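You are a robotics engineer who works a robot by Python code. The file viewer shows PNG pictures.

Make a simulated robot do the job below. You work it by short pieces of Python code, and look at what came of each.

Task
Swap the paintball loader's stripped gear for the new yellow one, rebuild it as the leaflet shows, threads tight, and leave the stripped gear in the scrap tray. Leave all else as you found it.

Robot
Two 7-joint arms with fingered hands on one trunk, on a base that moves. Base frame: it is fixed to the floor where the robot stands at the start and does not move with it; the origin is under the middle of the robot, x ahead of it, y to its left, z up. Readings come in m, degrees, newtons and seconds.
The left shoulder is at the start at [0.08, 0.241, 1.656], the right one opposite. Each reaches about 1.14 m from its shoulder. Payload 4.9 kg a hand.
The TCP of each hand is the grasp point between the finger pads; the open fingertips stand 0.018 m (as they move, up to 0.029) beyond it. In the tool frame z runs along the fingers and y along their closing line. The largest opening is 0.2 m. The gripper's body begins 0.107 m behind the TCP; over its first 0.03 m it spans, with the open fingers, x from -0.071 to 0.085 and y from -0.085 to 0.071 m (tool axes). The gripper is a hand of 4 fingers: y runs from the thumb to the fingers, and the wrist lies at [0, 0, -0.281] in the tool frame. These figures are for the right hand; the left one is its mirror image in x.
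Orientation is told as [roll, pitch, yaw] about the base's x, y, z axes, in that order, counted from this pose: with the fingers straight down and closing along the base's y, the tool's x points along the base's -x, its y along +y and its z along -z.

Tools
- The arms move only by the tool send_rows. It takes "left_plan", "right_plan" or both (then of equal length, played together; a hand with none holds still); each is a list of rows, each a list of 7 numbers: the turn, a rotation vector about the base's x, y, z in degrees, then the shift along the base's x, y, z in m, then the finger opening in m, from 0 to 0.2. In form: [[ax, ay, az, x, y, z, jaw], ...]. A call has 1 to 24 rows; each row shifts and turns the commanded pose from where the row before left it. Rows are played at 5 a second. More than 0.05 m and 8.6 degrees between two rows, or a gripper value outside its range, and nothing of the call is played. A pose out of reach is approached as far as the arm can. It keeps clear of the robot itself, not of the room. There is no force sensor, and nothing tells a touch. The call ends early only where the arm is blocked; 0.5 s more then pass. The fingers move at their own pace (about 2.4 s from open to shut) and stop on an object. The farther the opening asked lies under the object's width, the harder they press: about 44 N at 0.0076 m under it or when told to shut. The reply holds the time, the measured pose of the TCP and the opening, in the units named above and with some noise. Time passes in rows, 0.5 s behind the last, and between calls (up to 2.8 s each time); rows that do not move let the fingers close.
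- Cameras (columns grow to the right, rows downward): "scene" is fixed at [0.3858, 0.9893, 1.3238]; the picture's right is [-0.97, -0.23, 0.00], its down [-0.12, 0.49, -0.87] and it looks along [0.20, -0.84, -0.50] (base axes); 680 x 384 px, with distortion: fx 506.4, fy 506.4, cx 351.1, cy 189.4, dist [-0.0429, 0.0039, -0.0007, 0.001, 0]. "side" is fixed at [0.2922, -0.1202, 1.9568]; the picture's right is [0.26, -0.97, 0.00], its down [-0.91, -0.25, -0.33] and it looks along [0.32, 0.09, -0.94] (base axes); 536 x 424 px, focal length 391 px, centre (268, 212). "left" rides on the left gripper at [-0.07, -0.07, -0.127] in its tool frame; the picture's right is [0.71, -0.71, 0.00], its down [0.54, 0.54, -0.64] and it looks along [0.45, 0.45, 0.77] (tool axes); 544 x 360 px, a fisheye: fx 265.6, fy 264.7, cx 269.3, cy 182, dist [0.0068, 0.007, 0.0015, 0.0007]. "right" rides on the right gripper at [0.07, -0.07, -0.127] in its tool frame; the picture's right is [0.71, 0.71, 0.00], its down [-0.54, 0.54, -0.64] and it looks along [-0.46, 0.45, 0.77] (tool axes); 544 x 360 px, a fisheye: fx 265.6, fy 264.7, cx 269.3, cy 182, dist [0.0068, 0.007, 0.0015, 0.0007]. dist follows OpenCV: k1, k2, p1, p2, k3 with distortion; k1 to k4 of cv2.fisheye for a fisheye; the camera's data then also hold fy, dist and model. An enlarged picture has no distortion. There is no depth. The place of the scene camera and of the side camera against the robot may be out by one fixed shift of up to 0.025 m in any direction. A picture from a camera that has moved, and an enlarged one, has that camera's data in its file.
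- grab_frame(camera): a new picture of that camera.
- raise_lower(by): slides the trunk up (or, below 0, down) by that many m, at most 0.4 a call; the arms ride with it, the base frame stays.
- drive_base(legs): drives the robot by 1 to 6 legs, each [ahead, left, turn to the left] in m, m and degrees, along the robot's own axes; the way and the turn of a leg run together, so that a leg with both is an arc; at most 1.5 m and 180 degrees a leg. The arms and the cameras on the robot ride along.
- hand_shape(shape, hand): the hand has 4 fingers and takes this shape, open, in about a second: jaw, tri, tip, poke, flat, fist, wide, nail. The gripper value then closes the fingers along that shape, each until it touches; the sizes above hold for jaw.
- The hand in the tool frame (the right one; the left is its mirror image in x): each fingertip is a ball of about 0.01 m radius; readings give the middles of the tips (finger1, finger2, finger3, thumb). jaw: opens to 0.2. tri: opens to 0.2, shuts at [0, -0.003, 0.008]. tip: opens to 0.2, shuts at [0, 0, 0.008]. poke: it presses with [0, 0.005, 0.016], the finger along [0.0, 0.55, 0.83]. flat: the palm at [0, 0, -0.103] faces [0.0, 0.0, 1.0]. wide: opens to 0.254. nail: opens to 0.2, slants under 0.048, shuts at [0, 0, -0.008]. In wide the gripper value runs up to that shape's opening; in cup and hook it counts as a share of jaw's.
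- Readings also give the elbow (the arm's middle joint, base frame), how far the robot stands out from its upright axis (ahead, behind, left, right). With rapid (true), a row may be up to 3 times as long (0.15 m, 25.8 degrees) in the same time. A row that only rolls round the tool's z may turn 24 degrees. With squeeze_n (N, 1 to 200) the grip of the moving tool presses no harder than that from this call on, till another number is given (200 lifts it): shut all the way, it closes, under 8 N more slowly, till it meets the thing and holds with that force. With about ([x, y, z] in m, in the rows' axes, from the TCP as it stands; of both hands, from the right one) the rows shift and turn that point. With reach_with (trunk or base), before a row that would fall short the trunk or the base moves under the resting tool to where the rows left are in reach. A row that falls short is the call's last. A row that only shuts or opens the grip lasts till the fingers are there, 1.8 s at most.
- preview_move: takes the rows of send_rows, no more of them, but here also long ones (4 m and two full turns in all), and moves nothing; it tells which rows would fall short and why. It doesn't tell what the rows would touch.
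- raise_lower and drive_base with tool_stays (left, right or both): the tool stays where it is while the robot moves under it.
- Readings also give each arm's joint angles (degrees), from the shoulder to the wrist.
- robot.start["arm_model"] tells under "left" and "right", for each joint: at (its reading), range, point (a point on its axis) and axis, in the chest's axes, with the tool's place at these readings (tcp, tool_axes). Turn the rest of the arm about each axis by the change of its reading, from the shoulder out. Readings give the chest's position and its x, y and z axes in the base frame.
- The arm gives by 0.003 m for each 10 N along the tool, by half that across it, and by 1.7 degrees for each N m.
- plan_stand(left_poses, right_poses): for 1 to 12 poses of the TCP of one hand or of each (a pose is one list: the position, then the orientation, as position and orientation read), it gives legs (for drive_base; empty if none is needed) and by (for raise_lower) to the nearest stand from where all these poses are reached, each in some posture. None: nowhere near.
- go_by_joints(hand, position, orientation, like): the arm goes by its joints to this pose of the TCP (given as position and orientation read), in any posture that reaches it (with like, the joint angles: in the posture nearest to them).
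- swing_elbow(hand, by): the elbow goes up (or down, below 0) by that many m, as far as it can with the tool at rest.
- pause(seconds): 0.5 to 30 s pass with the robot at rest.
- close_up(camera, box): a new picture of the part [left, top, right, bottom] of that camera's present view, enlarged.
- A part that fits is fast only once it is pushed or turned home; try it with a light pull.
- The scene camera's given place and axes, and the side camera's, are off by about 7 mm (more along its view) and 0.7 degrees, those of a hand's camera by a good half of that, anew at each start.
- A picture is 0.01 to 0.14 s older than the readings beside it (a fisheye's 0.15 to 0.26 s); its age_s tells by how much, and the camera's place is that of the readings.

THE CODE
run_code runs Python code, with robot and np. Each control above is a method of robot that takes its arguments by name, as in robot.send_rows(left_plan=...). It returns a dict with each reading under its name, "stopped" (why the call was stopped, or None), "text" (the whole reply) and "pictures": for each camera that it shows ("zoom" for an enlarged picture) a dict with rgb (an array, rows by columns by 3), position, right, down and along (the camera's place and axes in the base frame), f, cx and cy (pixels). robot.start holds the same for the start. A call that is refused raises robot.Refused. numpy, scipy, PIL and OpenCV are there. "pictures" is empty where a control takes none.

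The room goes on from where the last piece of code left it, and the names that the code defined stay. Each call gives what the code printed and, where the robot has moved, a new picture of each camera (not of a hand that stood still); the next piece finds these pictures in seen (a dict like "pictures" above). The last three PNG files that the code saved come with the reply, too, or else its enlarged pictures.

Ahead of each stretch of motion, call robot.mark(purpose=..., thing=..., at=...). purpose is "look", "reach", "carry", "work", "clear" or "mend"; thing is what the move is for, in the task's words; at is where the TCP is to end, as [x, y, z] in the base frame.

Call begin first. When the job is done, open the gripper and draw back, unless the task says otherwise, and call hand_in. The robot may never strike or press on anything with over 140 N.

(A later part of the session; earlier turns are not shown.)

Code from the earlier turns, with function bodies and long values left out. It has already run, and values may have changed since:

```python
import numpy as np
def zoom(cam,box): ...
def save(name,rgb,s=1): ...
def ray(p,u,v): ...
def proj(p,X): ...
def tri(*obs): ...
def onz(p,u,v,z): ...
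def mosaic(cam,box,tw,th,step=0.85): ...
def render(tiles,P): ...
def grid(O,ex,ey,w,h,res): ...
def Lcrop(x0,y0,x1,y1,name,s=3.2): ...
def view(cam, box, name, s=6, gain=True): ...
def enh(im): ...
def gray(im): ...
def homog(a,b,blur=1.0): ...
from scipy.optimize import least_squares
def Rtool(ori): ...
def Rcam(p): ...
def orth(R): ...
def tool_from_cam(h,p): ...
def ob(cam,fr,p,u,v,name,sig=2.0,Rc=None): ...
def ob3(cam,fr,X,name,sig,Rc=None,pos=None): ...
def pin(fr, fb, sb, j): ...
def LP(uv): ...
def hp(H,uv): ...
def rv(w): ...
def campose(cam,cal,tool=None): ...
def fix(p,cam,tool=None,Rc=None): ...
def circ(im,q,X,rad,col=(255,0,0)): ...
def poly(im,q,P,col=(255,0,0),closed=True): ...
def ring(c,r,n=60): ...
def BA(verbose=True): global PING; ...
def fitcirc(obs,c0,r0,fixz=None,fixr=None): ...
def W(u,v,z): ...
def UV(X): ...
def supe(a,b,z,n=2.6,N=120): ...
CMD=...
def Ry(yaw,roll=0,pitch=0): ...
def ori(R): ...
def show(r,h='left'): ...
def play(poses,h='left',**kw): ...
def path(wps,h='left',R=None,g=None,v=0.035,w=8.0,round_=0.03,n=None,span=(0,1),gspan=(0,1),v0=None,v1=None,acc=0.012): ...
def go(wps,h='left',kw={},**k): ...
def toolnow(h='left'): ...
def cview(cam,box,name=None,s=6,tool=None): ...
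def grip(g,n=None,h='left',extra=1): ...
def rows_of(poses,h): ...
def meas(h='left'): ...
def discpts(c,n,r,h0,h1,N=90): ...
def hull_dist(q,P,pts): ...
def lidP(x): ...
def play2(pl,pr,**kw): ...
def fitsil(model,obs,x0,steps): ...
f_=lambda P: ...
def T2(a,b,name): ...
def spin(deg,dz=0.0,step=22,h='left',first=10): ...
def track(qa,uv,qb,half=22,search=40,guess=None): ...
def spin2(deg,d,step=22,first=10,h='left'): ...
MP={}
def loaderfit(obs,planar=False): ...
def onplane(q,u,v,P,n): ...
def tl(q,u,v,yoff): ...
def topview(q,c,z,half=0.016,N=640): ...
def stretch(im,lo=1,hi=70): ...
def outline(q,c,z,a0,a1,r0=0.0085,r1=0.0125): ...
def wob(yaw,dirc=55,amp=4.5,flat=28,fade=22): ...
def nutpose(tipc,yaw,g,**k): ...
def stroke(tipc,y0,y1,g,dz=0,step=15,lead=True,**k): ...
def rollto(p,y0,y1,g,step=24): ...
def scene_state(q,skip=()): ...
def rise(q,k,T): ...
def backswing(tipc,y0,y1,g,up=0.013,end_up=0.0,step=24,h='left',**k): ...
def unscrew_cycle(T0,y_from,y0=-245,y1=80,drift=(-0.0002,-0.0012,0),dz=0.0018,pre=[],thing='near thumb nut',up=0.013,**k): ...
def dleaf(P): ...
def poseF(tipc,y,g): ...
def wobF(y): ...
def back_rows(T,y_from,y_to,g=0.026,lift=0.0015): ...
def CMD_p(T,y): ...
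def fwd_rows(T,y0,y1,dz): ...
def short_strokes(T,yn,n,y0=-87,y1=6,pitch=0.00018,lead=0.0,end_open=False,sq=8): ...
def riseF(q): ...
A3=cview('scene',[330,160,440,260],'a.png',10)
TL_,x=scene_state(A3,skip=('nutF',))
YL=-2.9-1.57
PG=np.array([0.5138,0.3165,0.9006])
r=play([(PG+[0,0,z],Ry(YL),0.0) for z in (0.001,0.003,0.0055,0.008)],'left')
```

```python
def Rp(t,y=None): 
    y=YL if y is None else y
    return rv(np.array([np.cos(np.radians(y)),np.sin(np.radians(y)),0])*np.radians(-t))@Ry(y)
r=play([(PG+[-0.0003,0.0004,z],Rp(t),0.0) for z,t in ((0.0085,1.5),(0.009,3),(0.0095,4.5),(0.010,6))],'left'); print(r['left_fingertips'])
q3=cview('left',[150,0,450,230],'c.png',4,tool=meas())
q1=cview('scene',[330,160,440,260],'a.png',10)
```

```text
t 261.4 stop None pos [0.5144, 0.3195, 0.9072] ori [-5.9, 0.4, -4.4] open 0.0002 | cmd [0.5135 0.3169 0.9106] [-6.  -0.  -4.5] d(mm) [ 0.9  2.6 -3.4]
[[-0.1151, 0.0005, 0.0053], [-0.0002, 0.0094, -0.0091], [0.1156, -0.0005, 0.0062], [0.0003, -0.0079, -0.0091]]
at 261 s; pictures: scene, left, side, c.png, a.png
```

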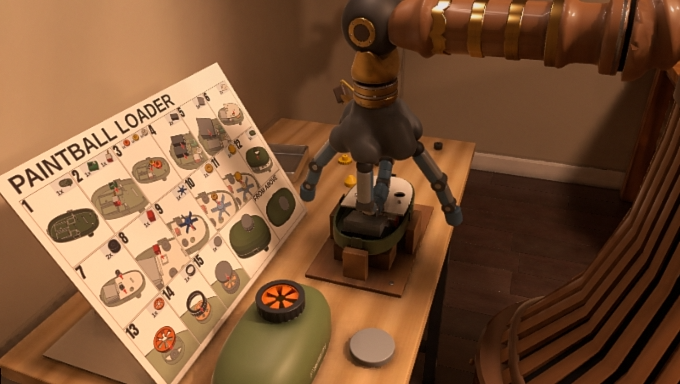

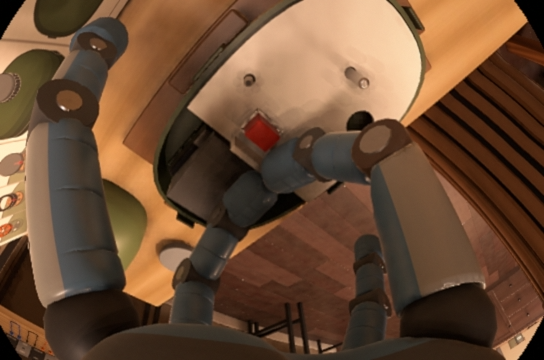

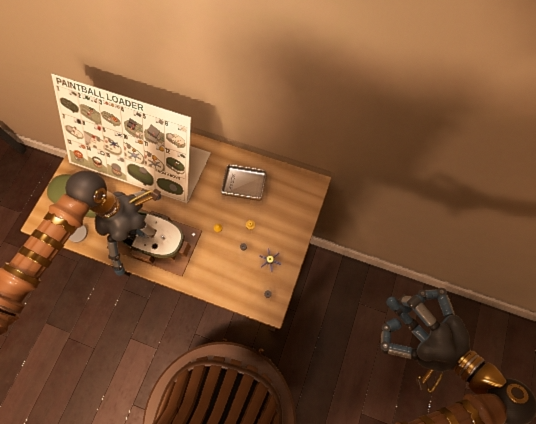

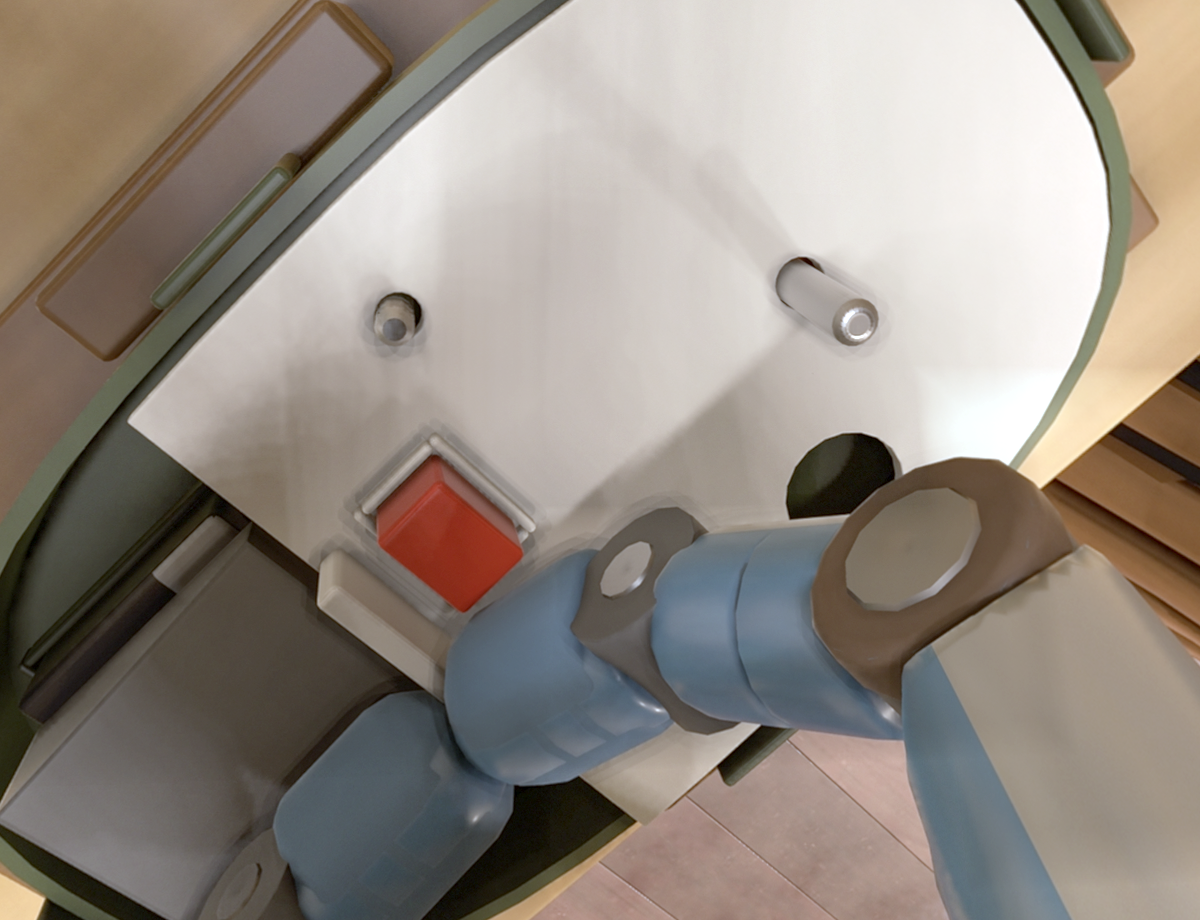

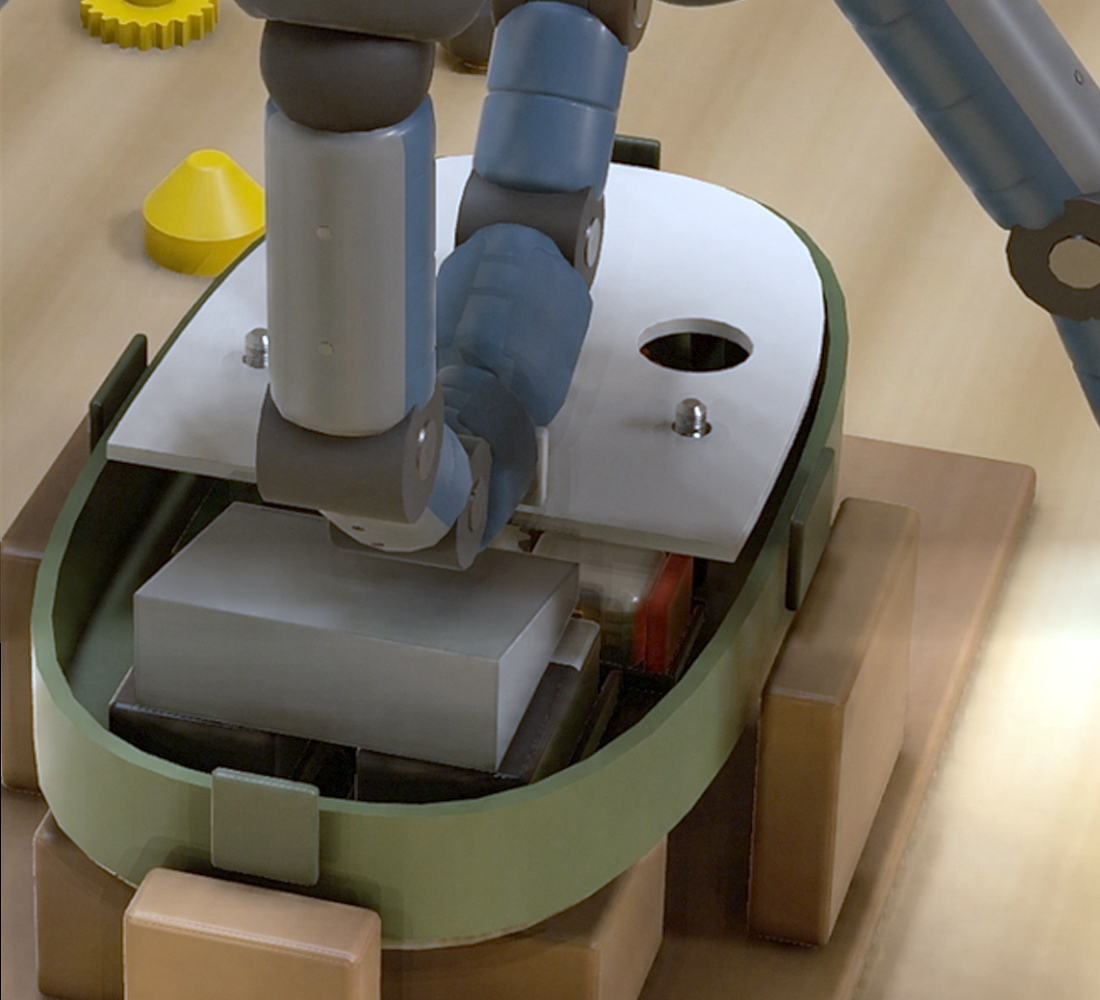

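```python
q3a=q3; q1a=q1
q3=cview('left',[150,0,450,230],'c.png',4,tool=meas())
q1=cview('scene',[330,160,440,260],'a.png',10)
q2=cview('side',[100,195,210,280],'b.png',12)
for uv in ((128,422),(432,440),(800,270),(840,440),(398,305)):
    print(uv,track(q3a,uv,q3,half=20,search=30))
# model of the seated plate
PM=dict(cF=TL_(MP['plateF']),cN=TL_(MP['plateN']),hF=np.array([0.5555,0.2862,0.889]),hN=onz(A3,688,466,0.889),hS=onz(A3,537,306,0.889),big=onz(A3,691,377,0.889))
print({k:v.round(4) for k,v in PM.items()})
```

```text
(128, 422) (array([128.0754, 422.0806]), array([0.0754, 0.0806], dtype=float32), 0.97)
(432, 440) (array([431.9236, 439.9282]), array([-0.0764, -0.0718], dtype=float32), 0.96)
(800, 270) (array([799.9805, 270.0211]), array([-0.0195,  0.0211], dtype=float32), 0.99)
(840, 440) (array([840.1002, 440.0204]), array([0.1002, 0.0204], dtype=float32), 0.99)
(398, 305) (array([397.8348, 305.017 ]), array([-0.1652,  0.017 ], dtype=float32), 0.97)
{'cF': array([0.5731, 0.3185, 0.8891]), 'cN': array([0.4716, 0.3264, 0.8883]), 'hF': array([0.5555, 0.2862, 0.889 ]), 'hN': array([0.4838, 0.2915, 0.889 ]), 'hS': array([0.5165, 0.2469, 0.889 ]), 'big': array([0.4876, 0.264 , 0.889 ])}
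at 261 s; pictures: c.png, a.png, b.png
```

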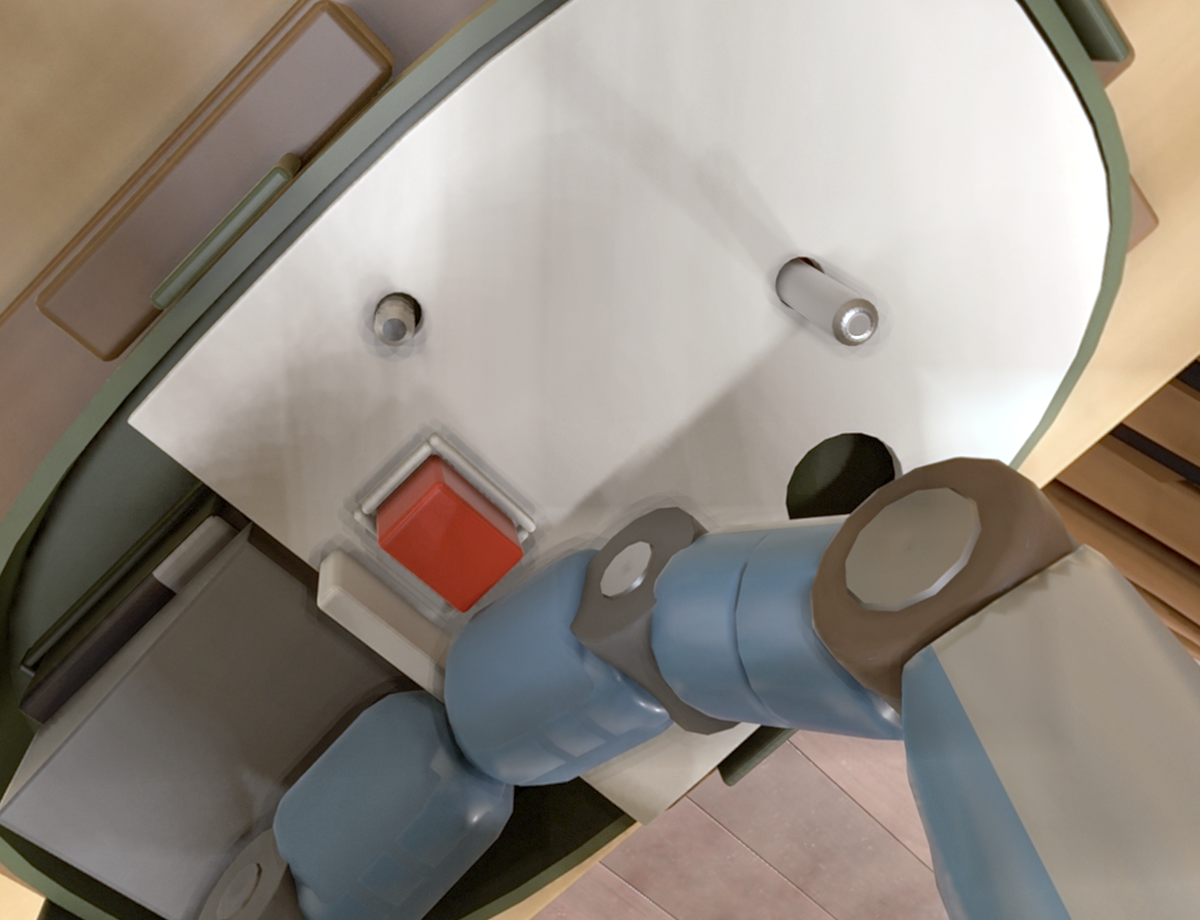

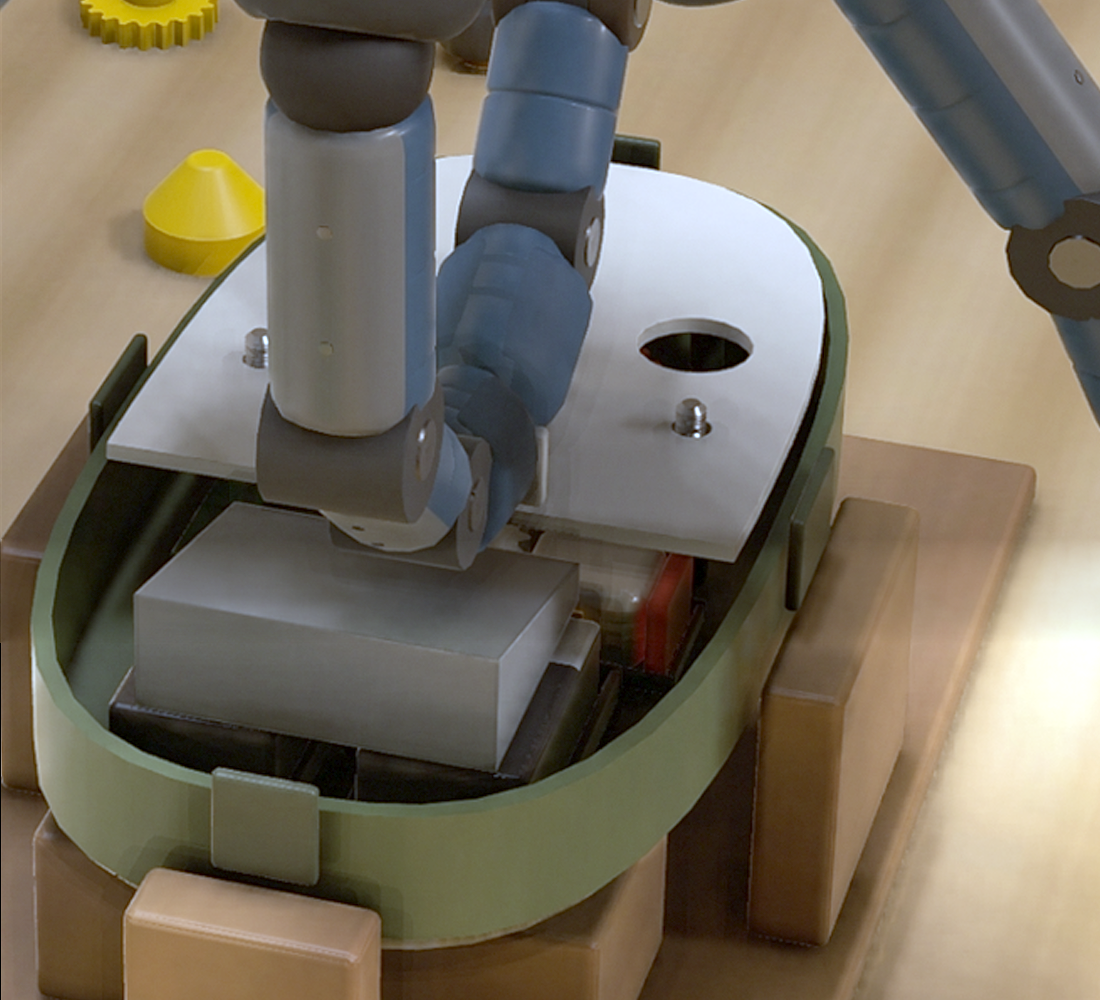

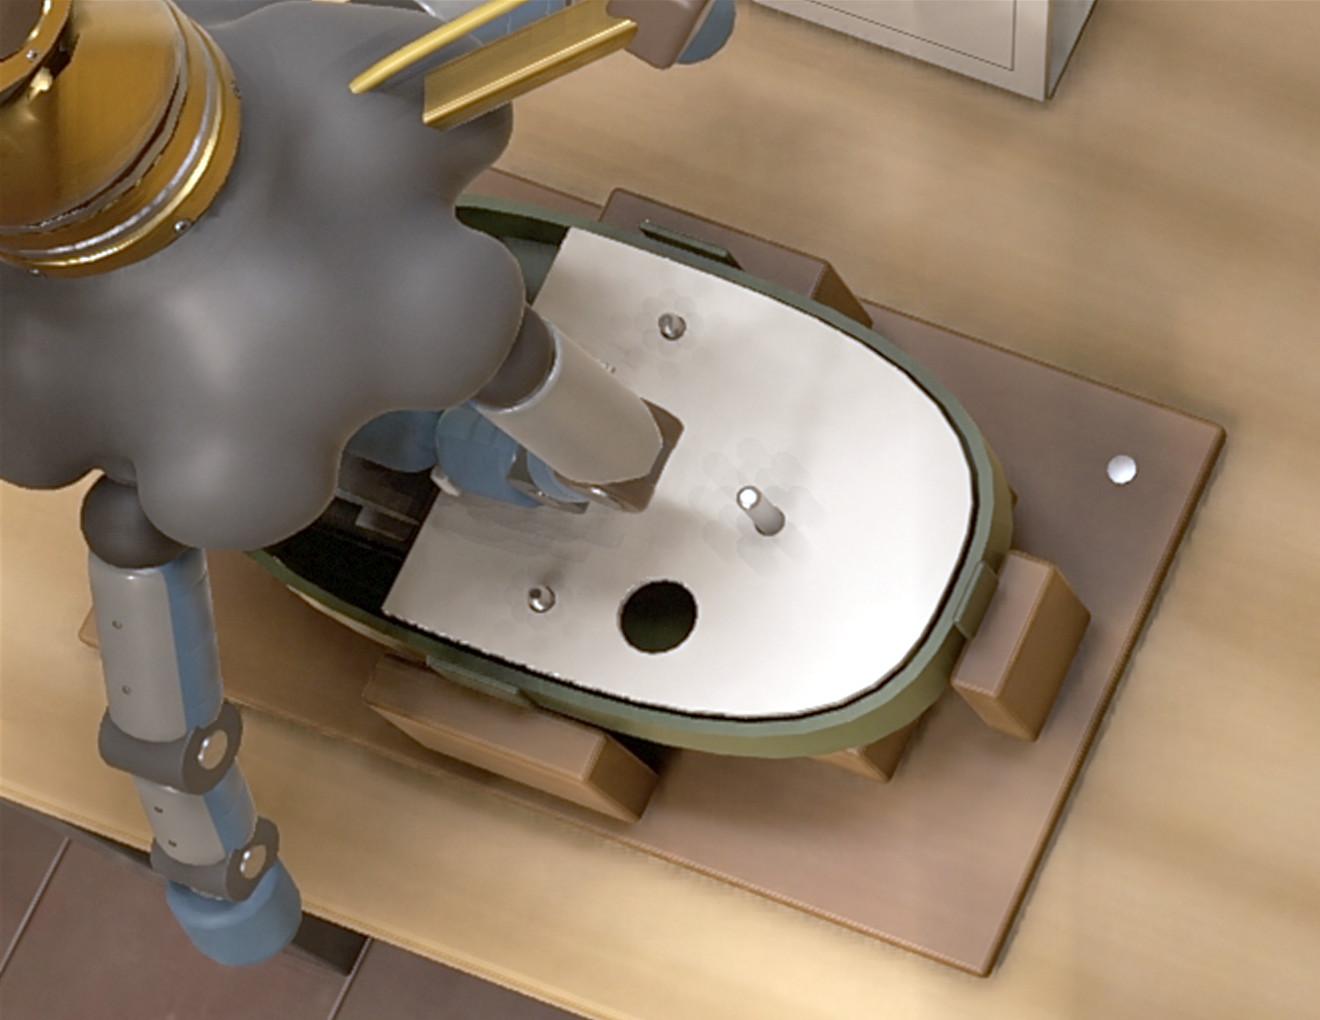

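```python
r=play([(PG+[-0.0003,0.0012,z],Rp(t),0.0) for z,t in ((0.011,7),(0.013,8),(0.016,8.5),(0.020,8.5),(0.025,8.5),(0.030,8.5),(0.035,8.5),(0.039,8.5))],'left'); print(r['left_fingertips'])
q3=cview('left',[150,0,450,230],'c.png',4,tool=meas())
q1=cview('scene',[330,140,440,260],'a.png',9)
q2=cview('side',[100,195,210,280],'b.png',12)
```

```text
t 263.3 stop None pos [0.5132, 0.3204, 0.9359] ori [-8.5, 0.1, -4.5] open 0.0002 | cmd [0.5135 0.3177 0.9396] [-8.5  0.  -4.5] d(mm) [-0.3  2.7 -3.7]
[[-0.1151, 0.0005, 0.0053], [-0.0002, 0.0094, -0.0091], [0.1156, -0.0005, 0.0062], [0.0003, -0.0079, -0.0091]]
at 263 s; pictures: scene, left, side, c.png, a.png, b.png
```

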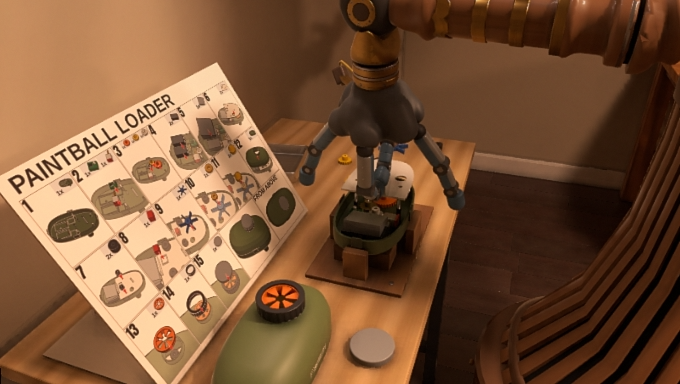

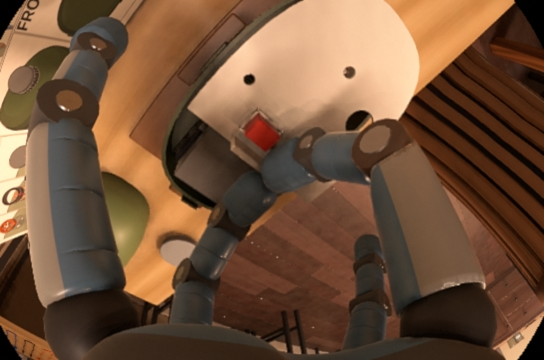

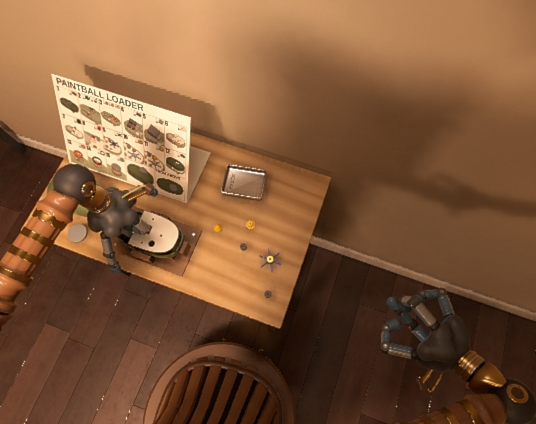

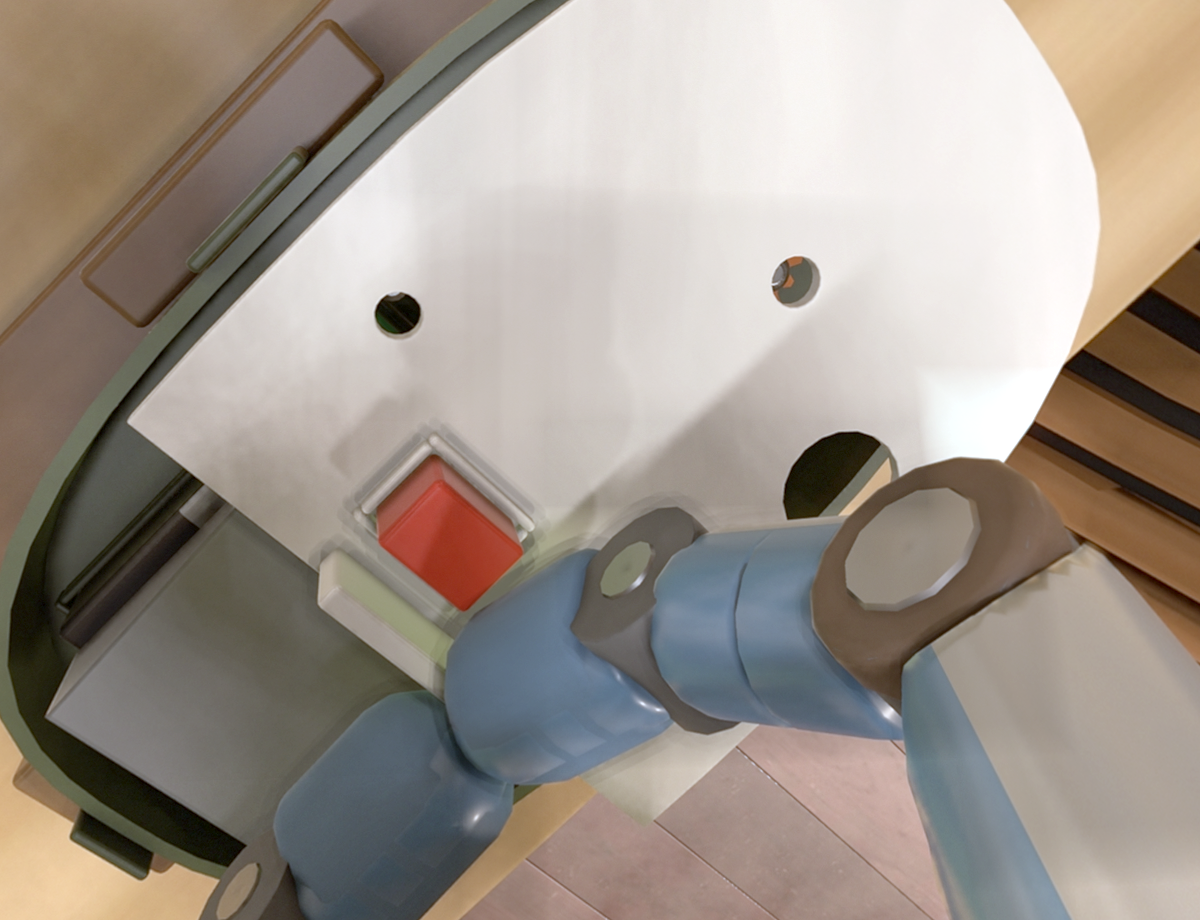

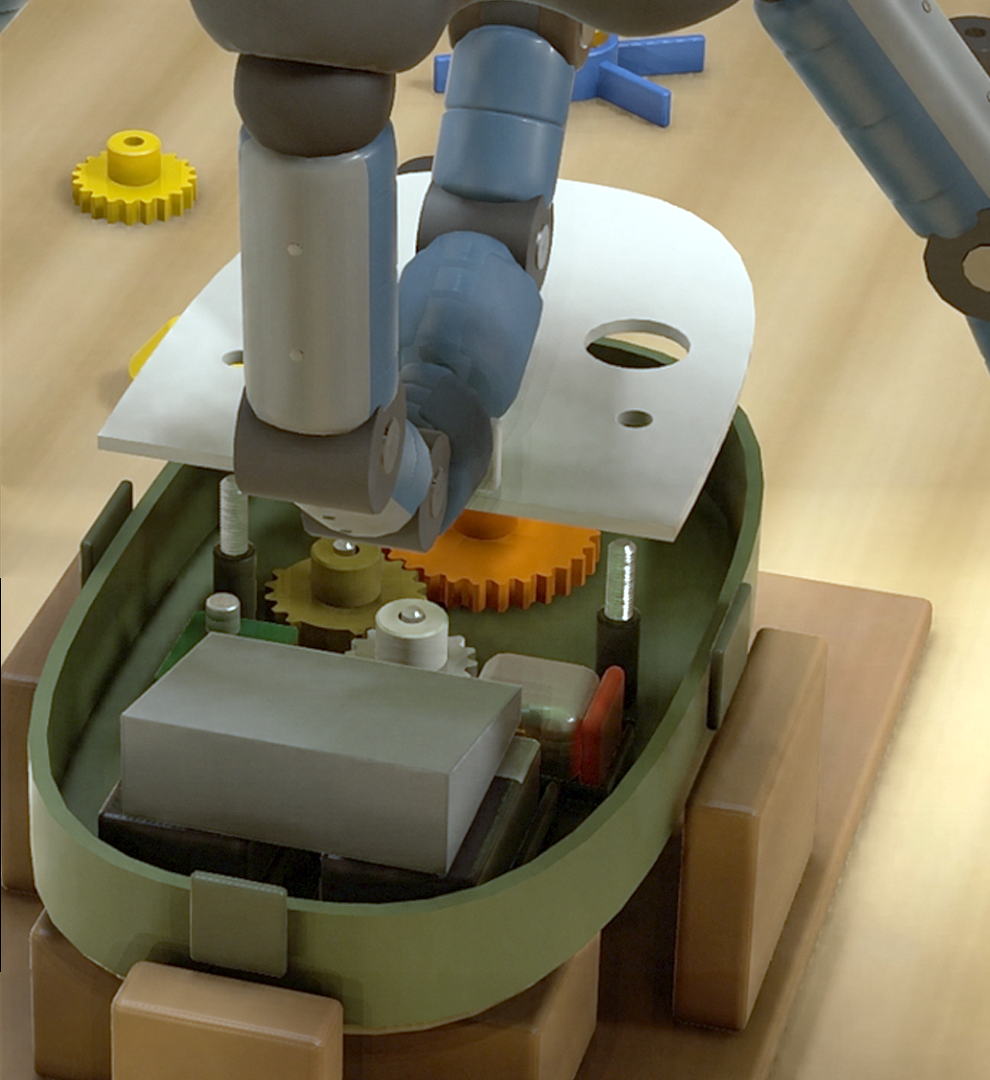

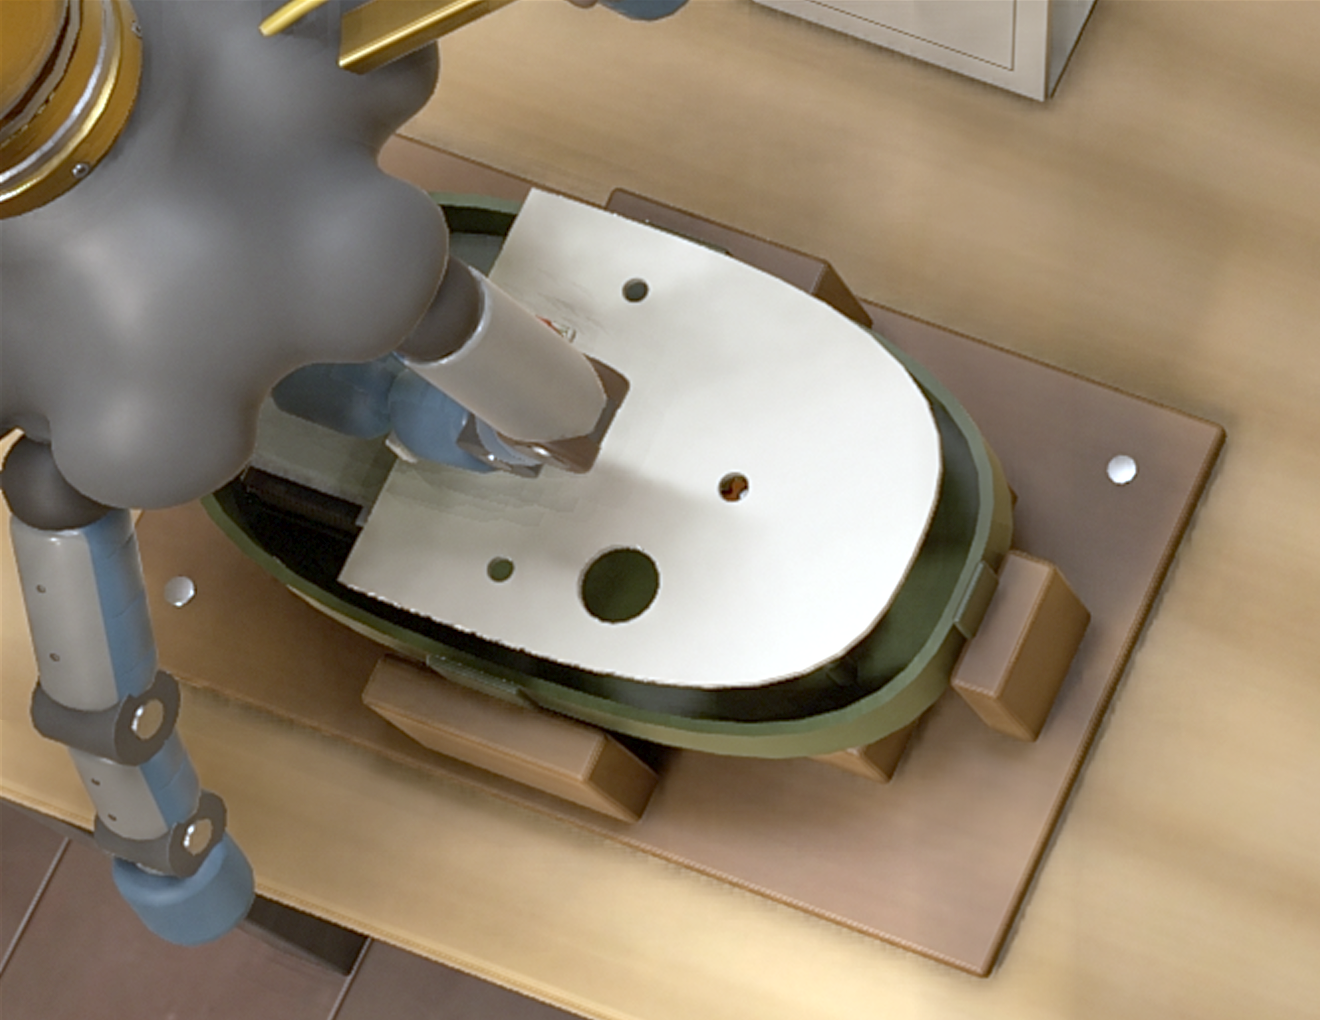

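```python
def rigid(M,obs,x0=None):
    """M: dict of model points, obs: (q,key,(u,v)); returns R,t (X=R(M-c)+c+t), c"""
    c=np.mean(list(M.values()),axis=0)
    def T(x,P): return c+rv(x[3:])@(P-c)+x[:3]
    def f(x): return np.concatenate([(proj(q,T(x,M[k]))-np.array(uv))/q['f']*np.linalg.norm(T(x,M[k])-q['position']) for q,k,uv in obs])
    s=least_squares(f,np.zeros(6) if x0 is None else x0,x_scale=[.001]*3+[.01]*3); x=s.x
    print('shift mm',(x[:3]*1000).round(1),'rot deg',np.degrees(x[3:]).round(2),'rms mm',(np.sqrt((s.fun**2).mean())*1000).round(2))
    return (lambda P:T(x,np.array(P))),x
PM['cF'][2]=PM['cN'][2]=0.889
TP_,xp=rigid(PM,[(q1,'cN',(677,529)),(q1,'cF',(97,435)),(q1,'hN',(634,418)),(q1,'big',(637,344)),(q2,'cN',(338,579)),(q2,'cF',(532,188)),(q2,'hN',(500,569)),(q2,'big',(619,585)),(q2,'hF',(635,290)),(q2,'hS',(733,487)),(q3,'cF',(128,422)),(q3,'hF',(397,315)),(q3,'hS',(795,281))])
print({k:TP_(v).round(4) for k,v in PM.items()})
PLATE_HAND0=dict(q3=q3,pose=meas(),pts={k:TP_(v) for k,v in PM.items()})
```

```text
shift mm [-1.   0.6 37.3] rot deg [ 0.72  0.13 -0.2 ] rms mm 0.21
{'cF': array([0.5721, 0.3189, 0.9265]), 'cN': array([0.4707, 0.3271, 0.9269]), 'hF': array([0.5545, 0.2866, 0.9262]), 'hN': array([0.4828, 0.2921, 0.9264]), 'hS': array([0.5153, 0.2474, 0.9258]), 'big': array([0.4865, 0.2647, 0.926 ])}
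at 263 s; pictures: none, as the robot has not moved
```

```python
PLATE_PUT=np.array([0.449,0.083,0.8362]); R_PUT=Rp(9.2)@rv(np.array([0,np.radians(-2.5),0]))
p=CMD['left']['p'].copy()
r=go([p+[0,-0.004,0.012],[0.458,0.11,0.945],[0.449,0.083,0.89],PLATE_PUT],R=R_PUT,v=0.028,span=(0.4,0.8),round_=0.035,v0=0.005,v1=0.002,acc=0.007)
print(r['left_fingertips'])
q3=cview('left',[150,0,450,230],'c.png',4,tool=meas())
q1=cview('scene',[350,110,470,210],'a.png',9)
q2=cview('side',[170,190,290,310],'b.png',9)
```

```text
t 267.1 stop None pos [0.4496, 0.0859, 0.8328] ori [-9.5, -2.2, -4.2] open 0.0002 | cmd [0.449  0.083  0.8362] [-9.2 -2.5 -4.1] d(mm) [ 0.6  2.9 -3.4]
[[-0.1151, 0.0005, 0.0053], [-0.0002, 0.0094, -0.0091], [0.1156, -0.0005, 0.0062], [0.0003, -0.0079, -0.0091]]
at 267 s; pictures: scene, left, side, c.png, a.png, b.png
```

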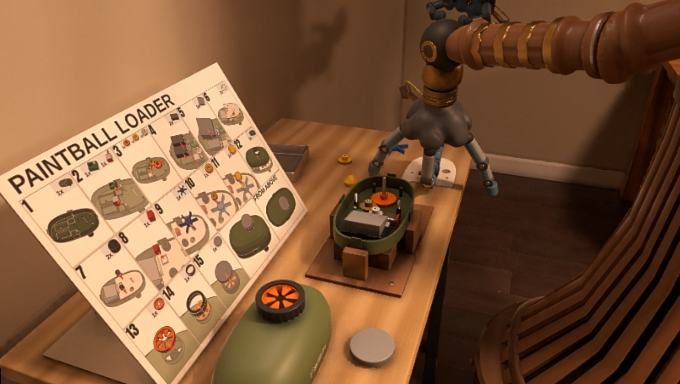

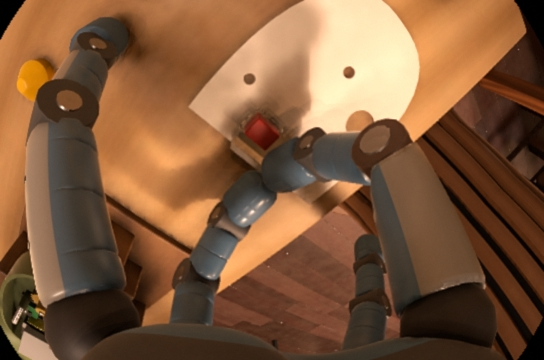

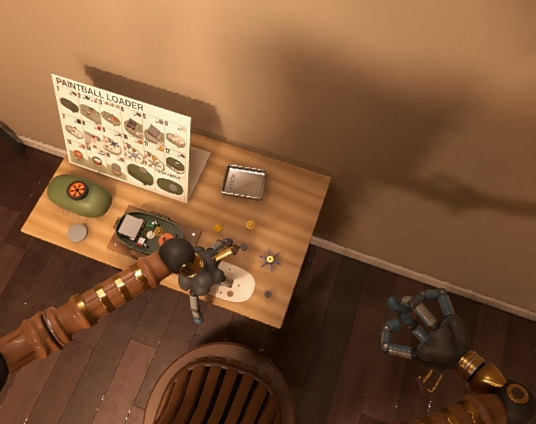

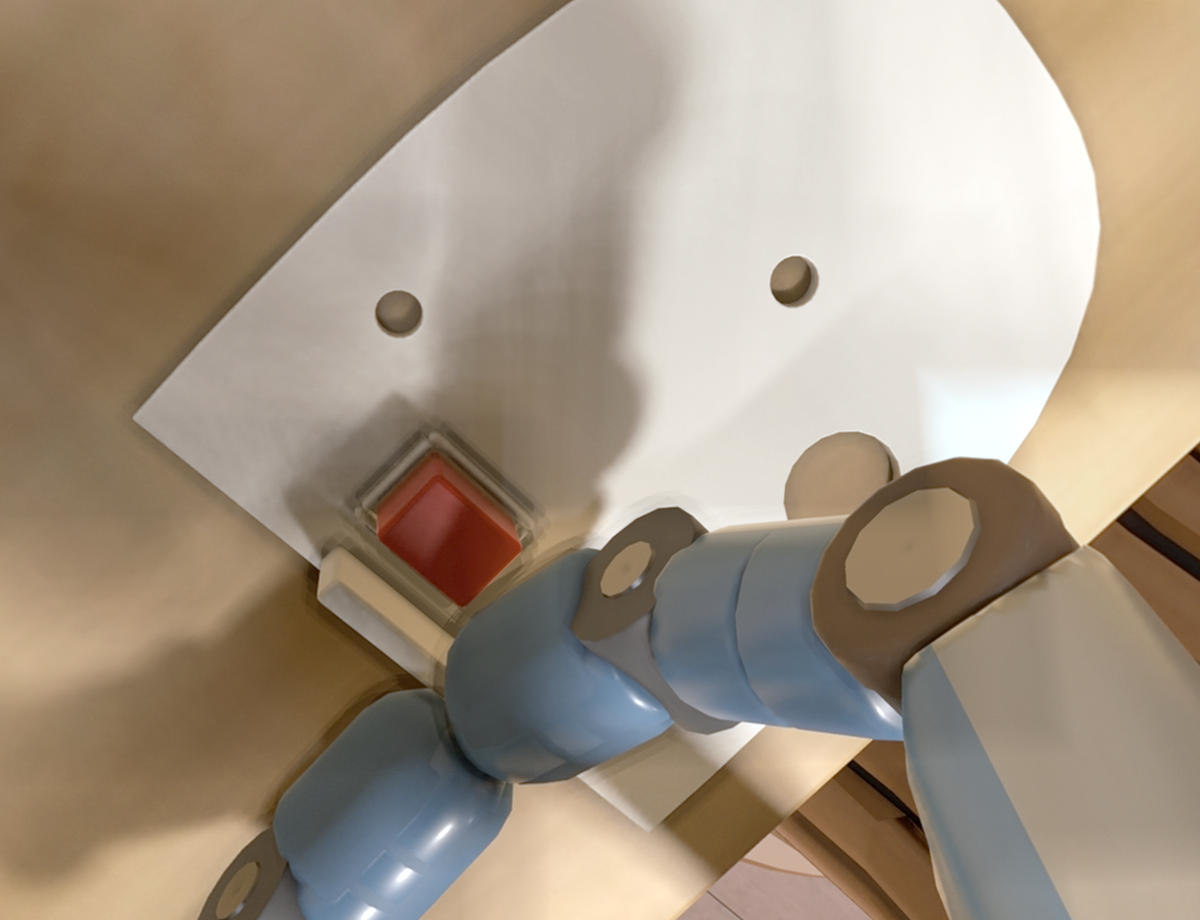

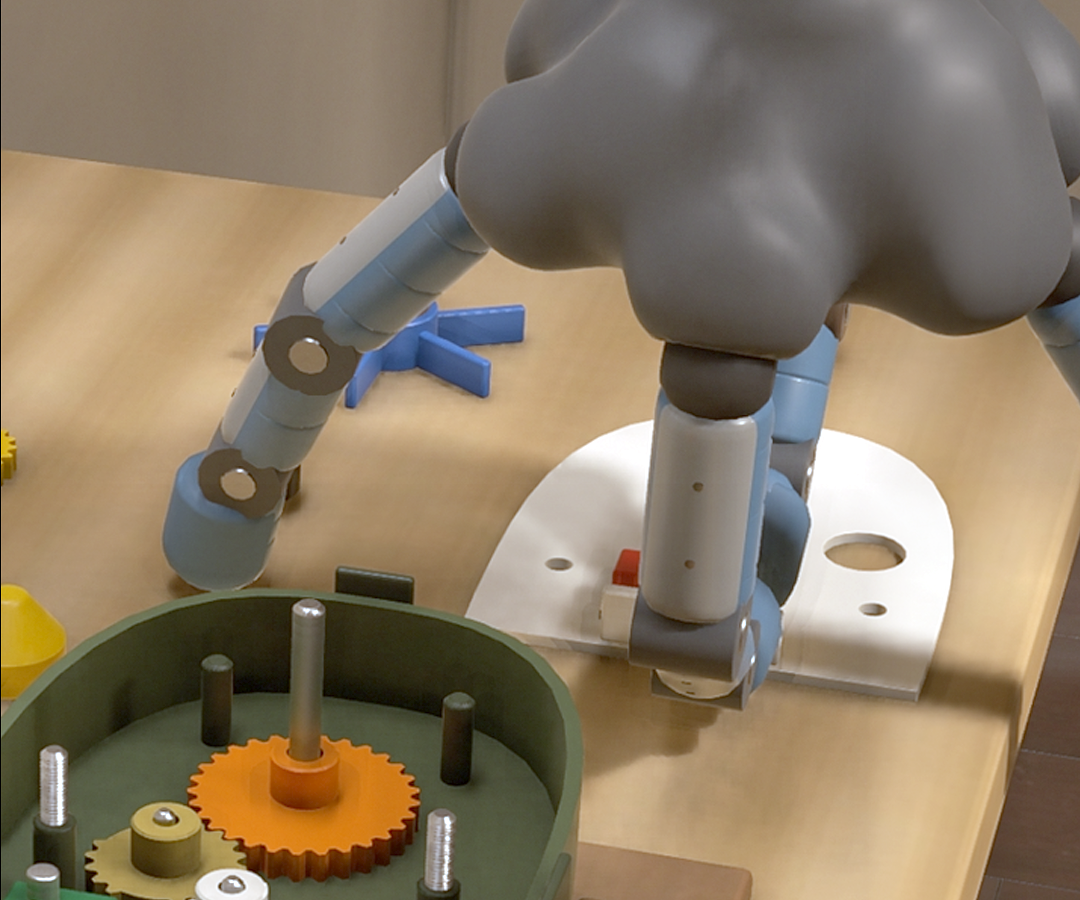

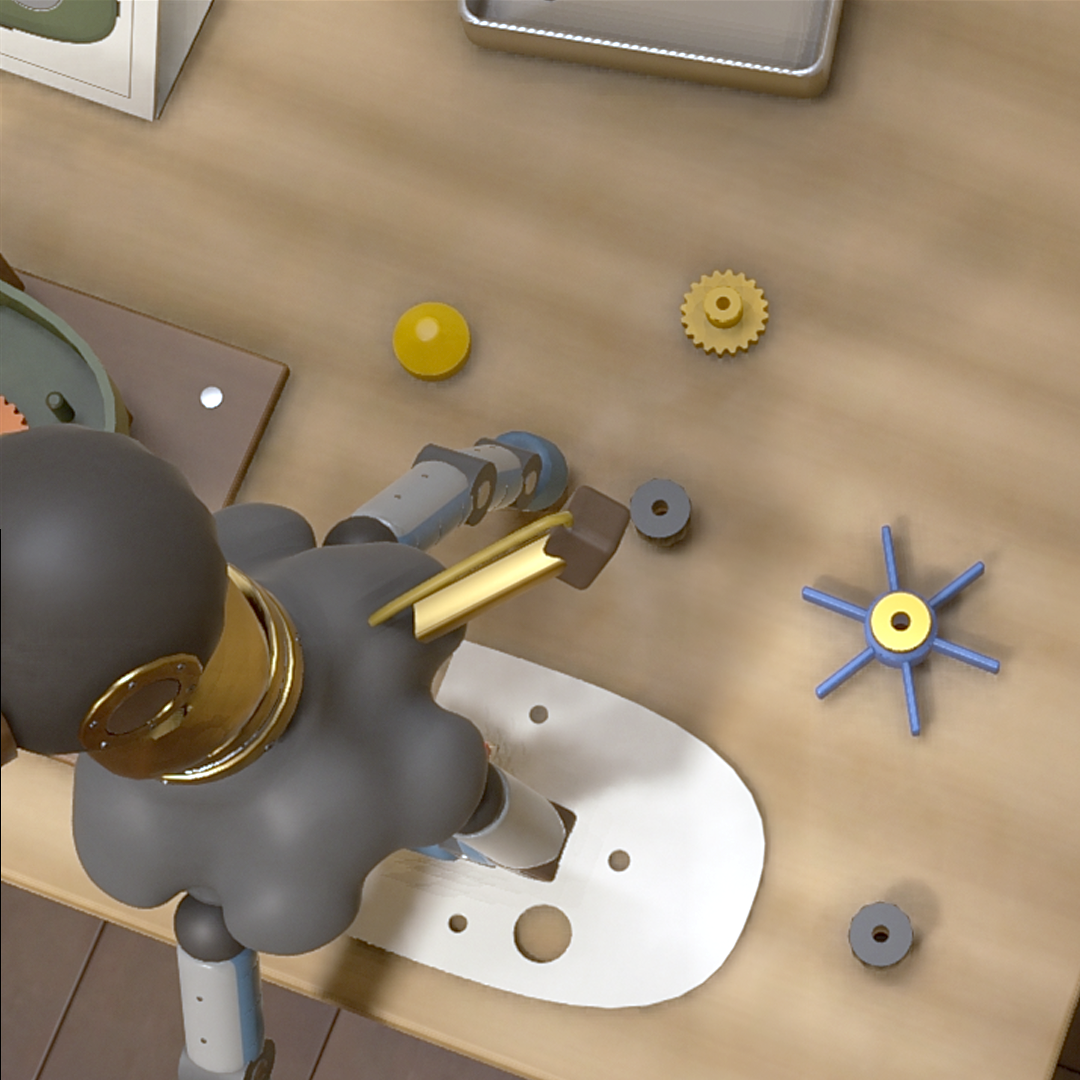

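```python
A4=cview('scene',[345,172,410,222],'a.png',16)
B4=cview('side',[125,205,190,260],'b.png',18)
A5=cview('scene',[330,160,440,260],None,10); B5=cview('side',[100,195,210,280],None,12)
ql=cview('scene',[125,145,185,195],'c.png',16)
```

```text
at 267 s; pictures: a.png, b.png, c.png
```

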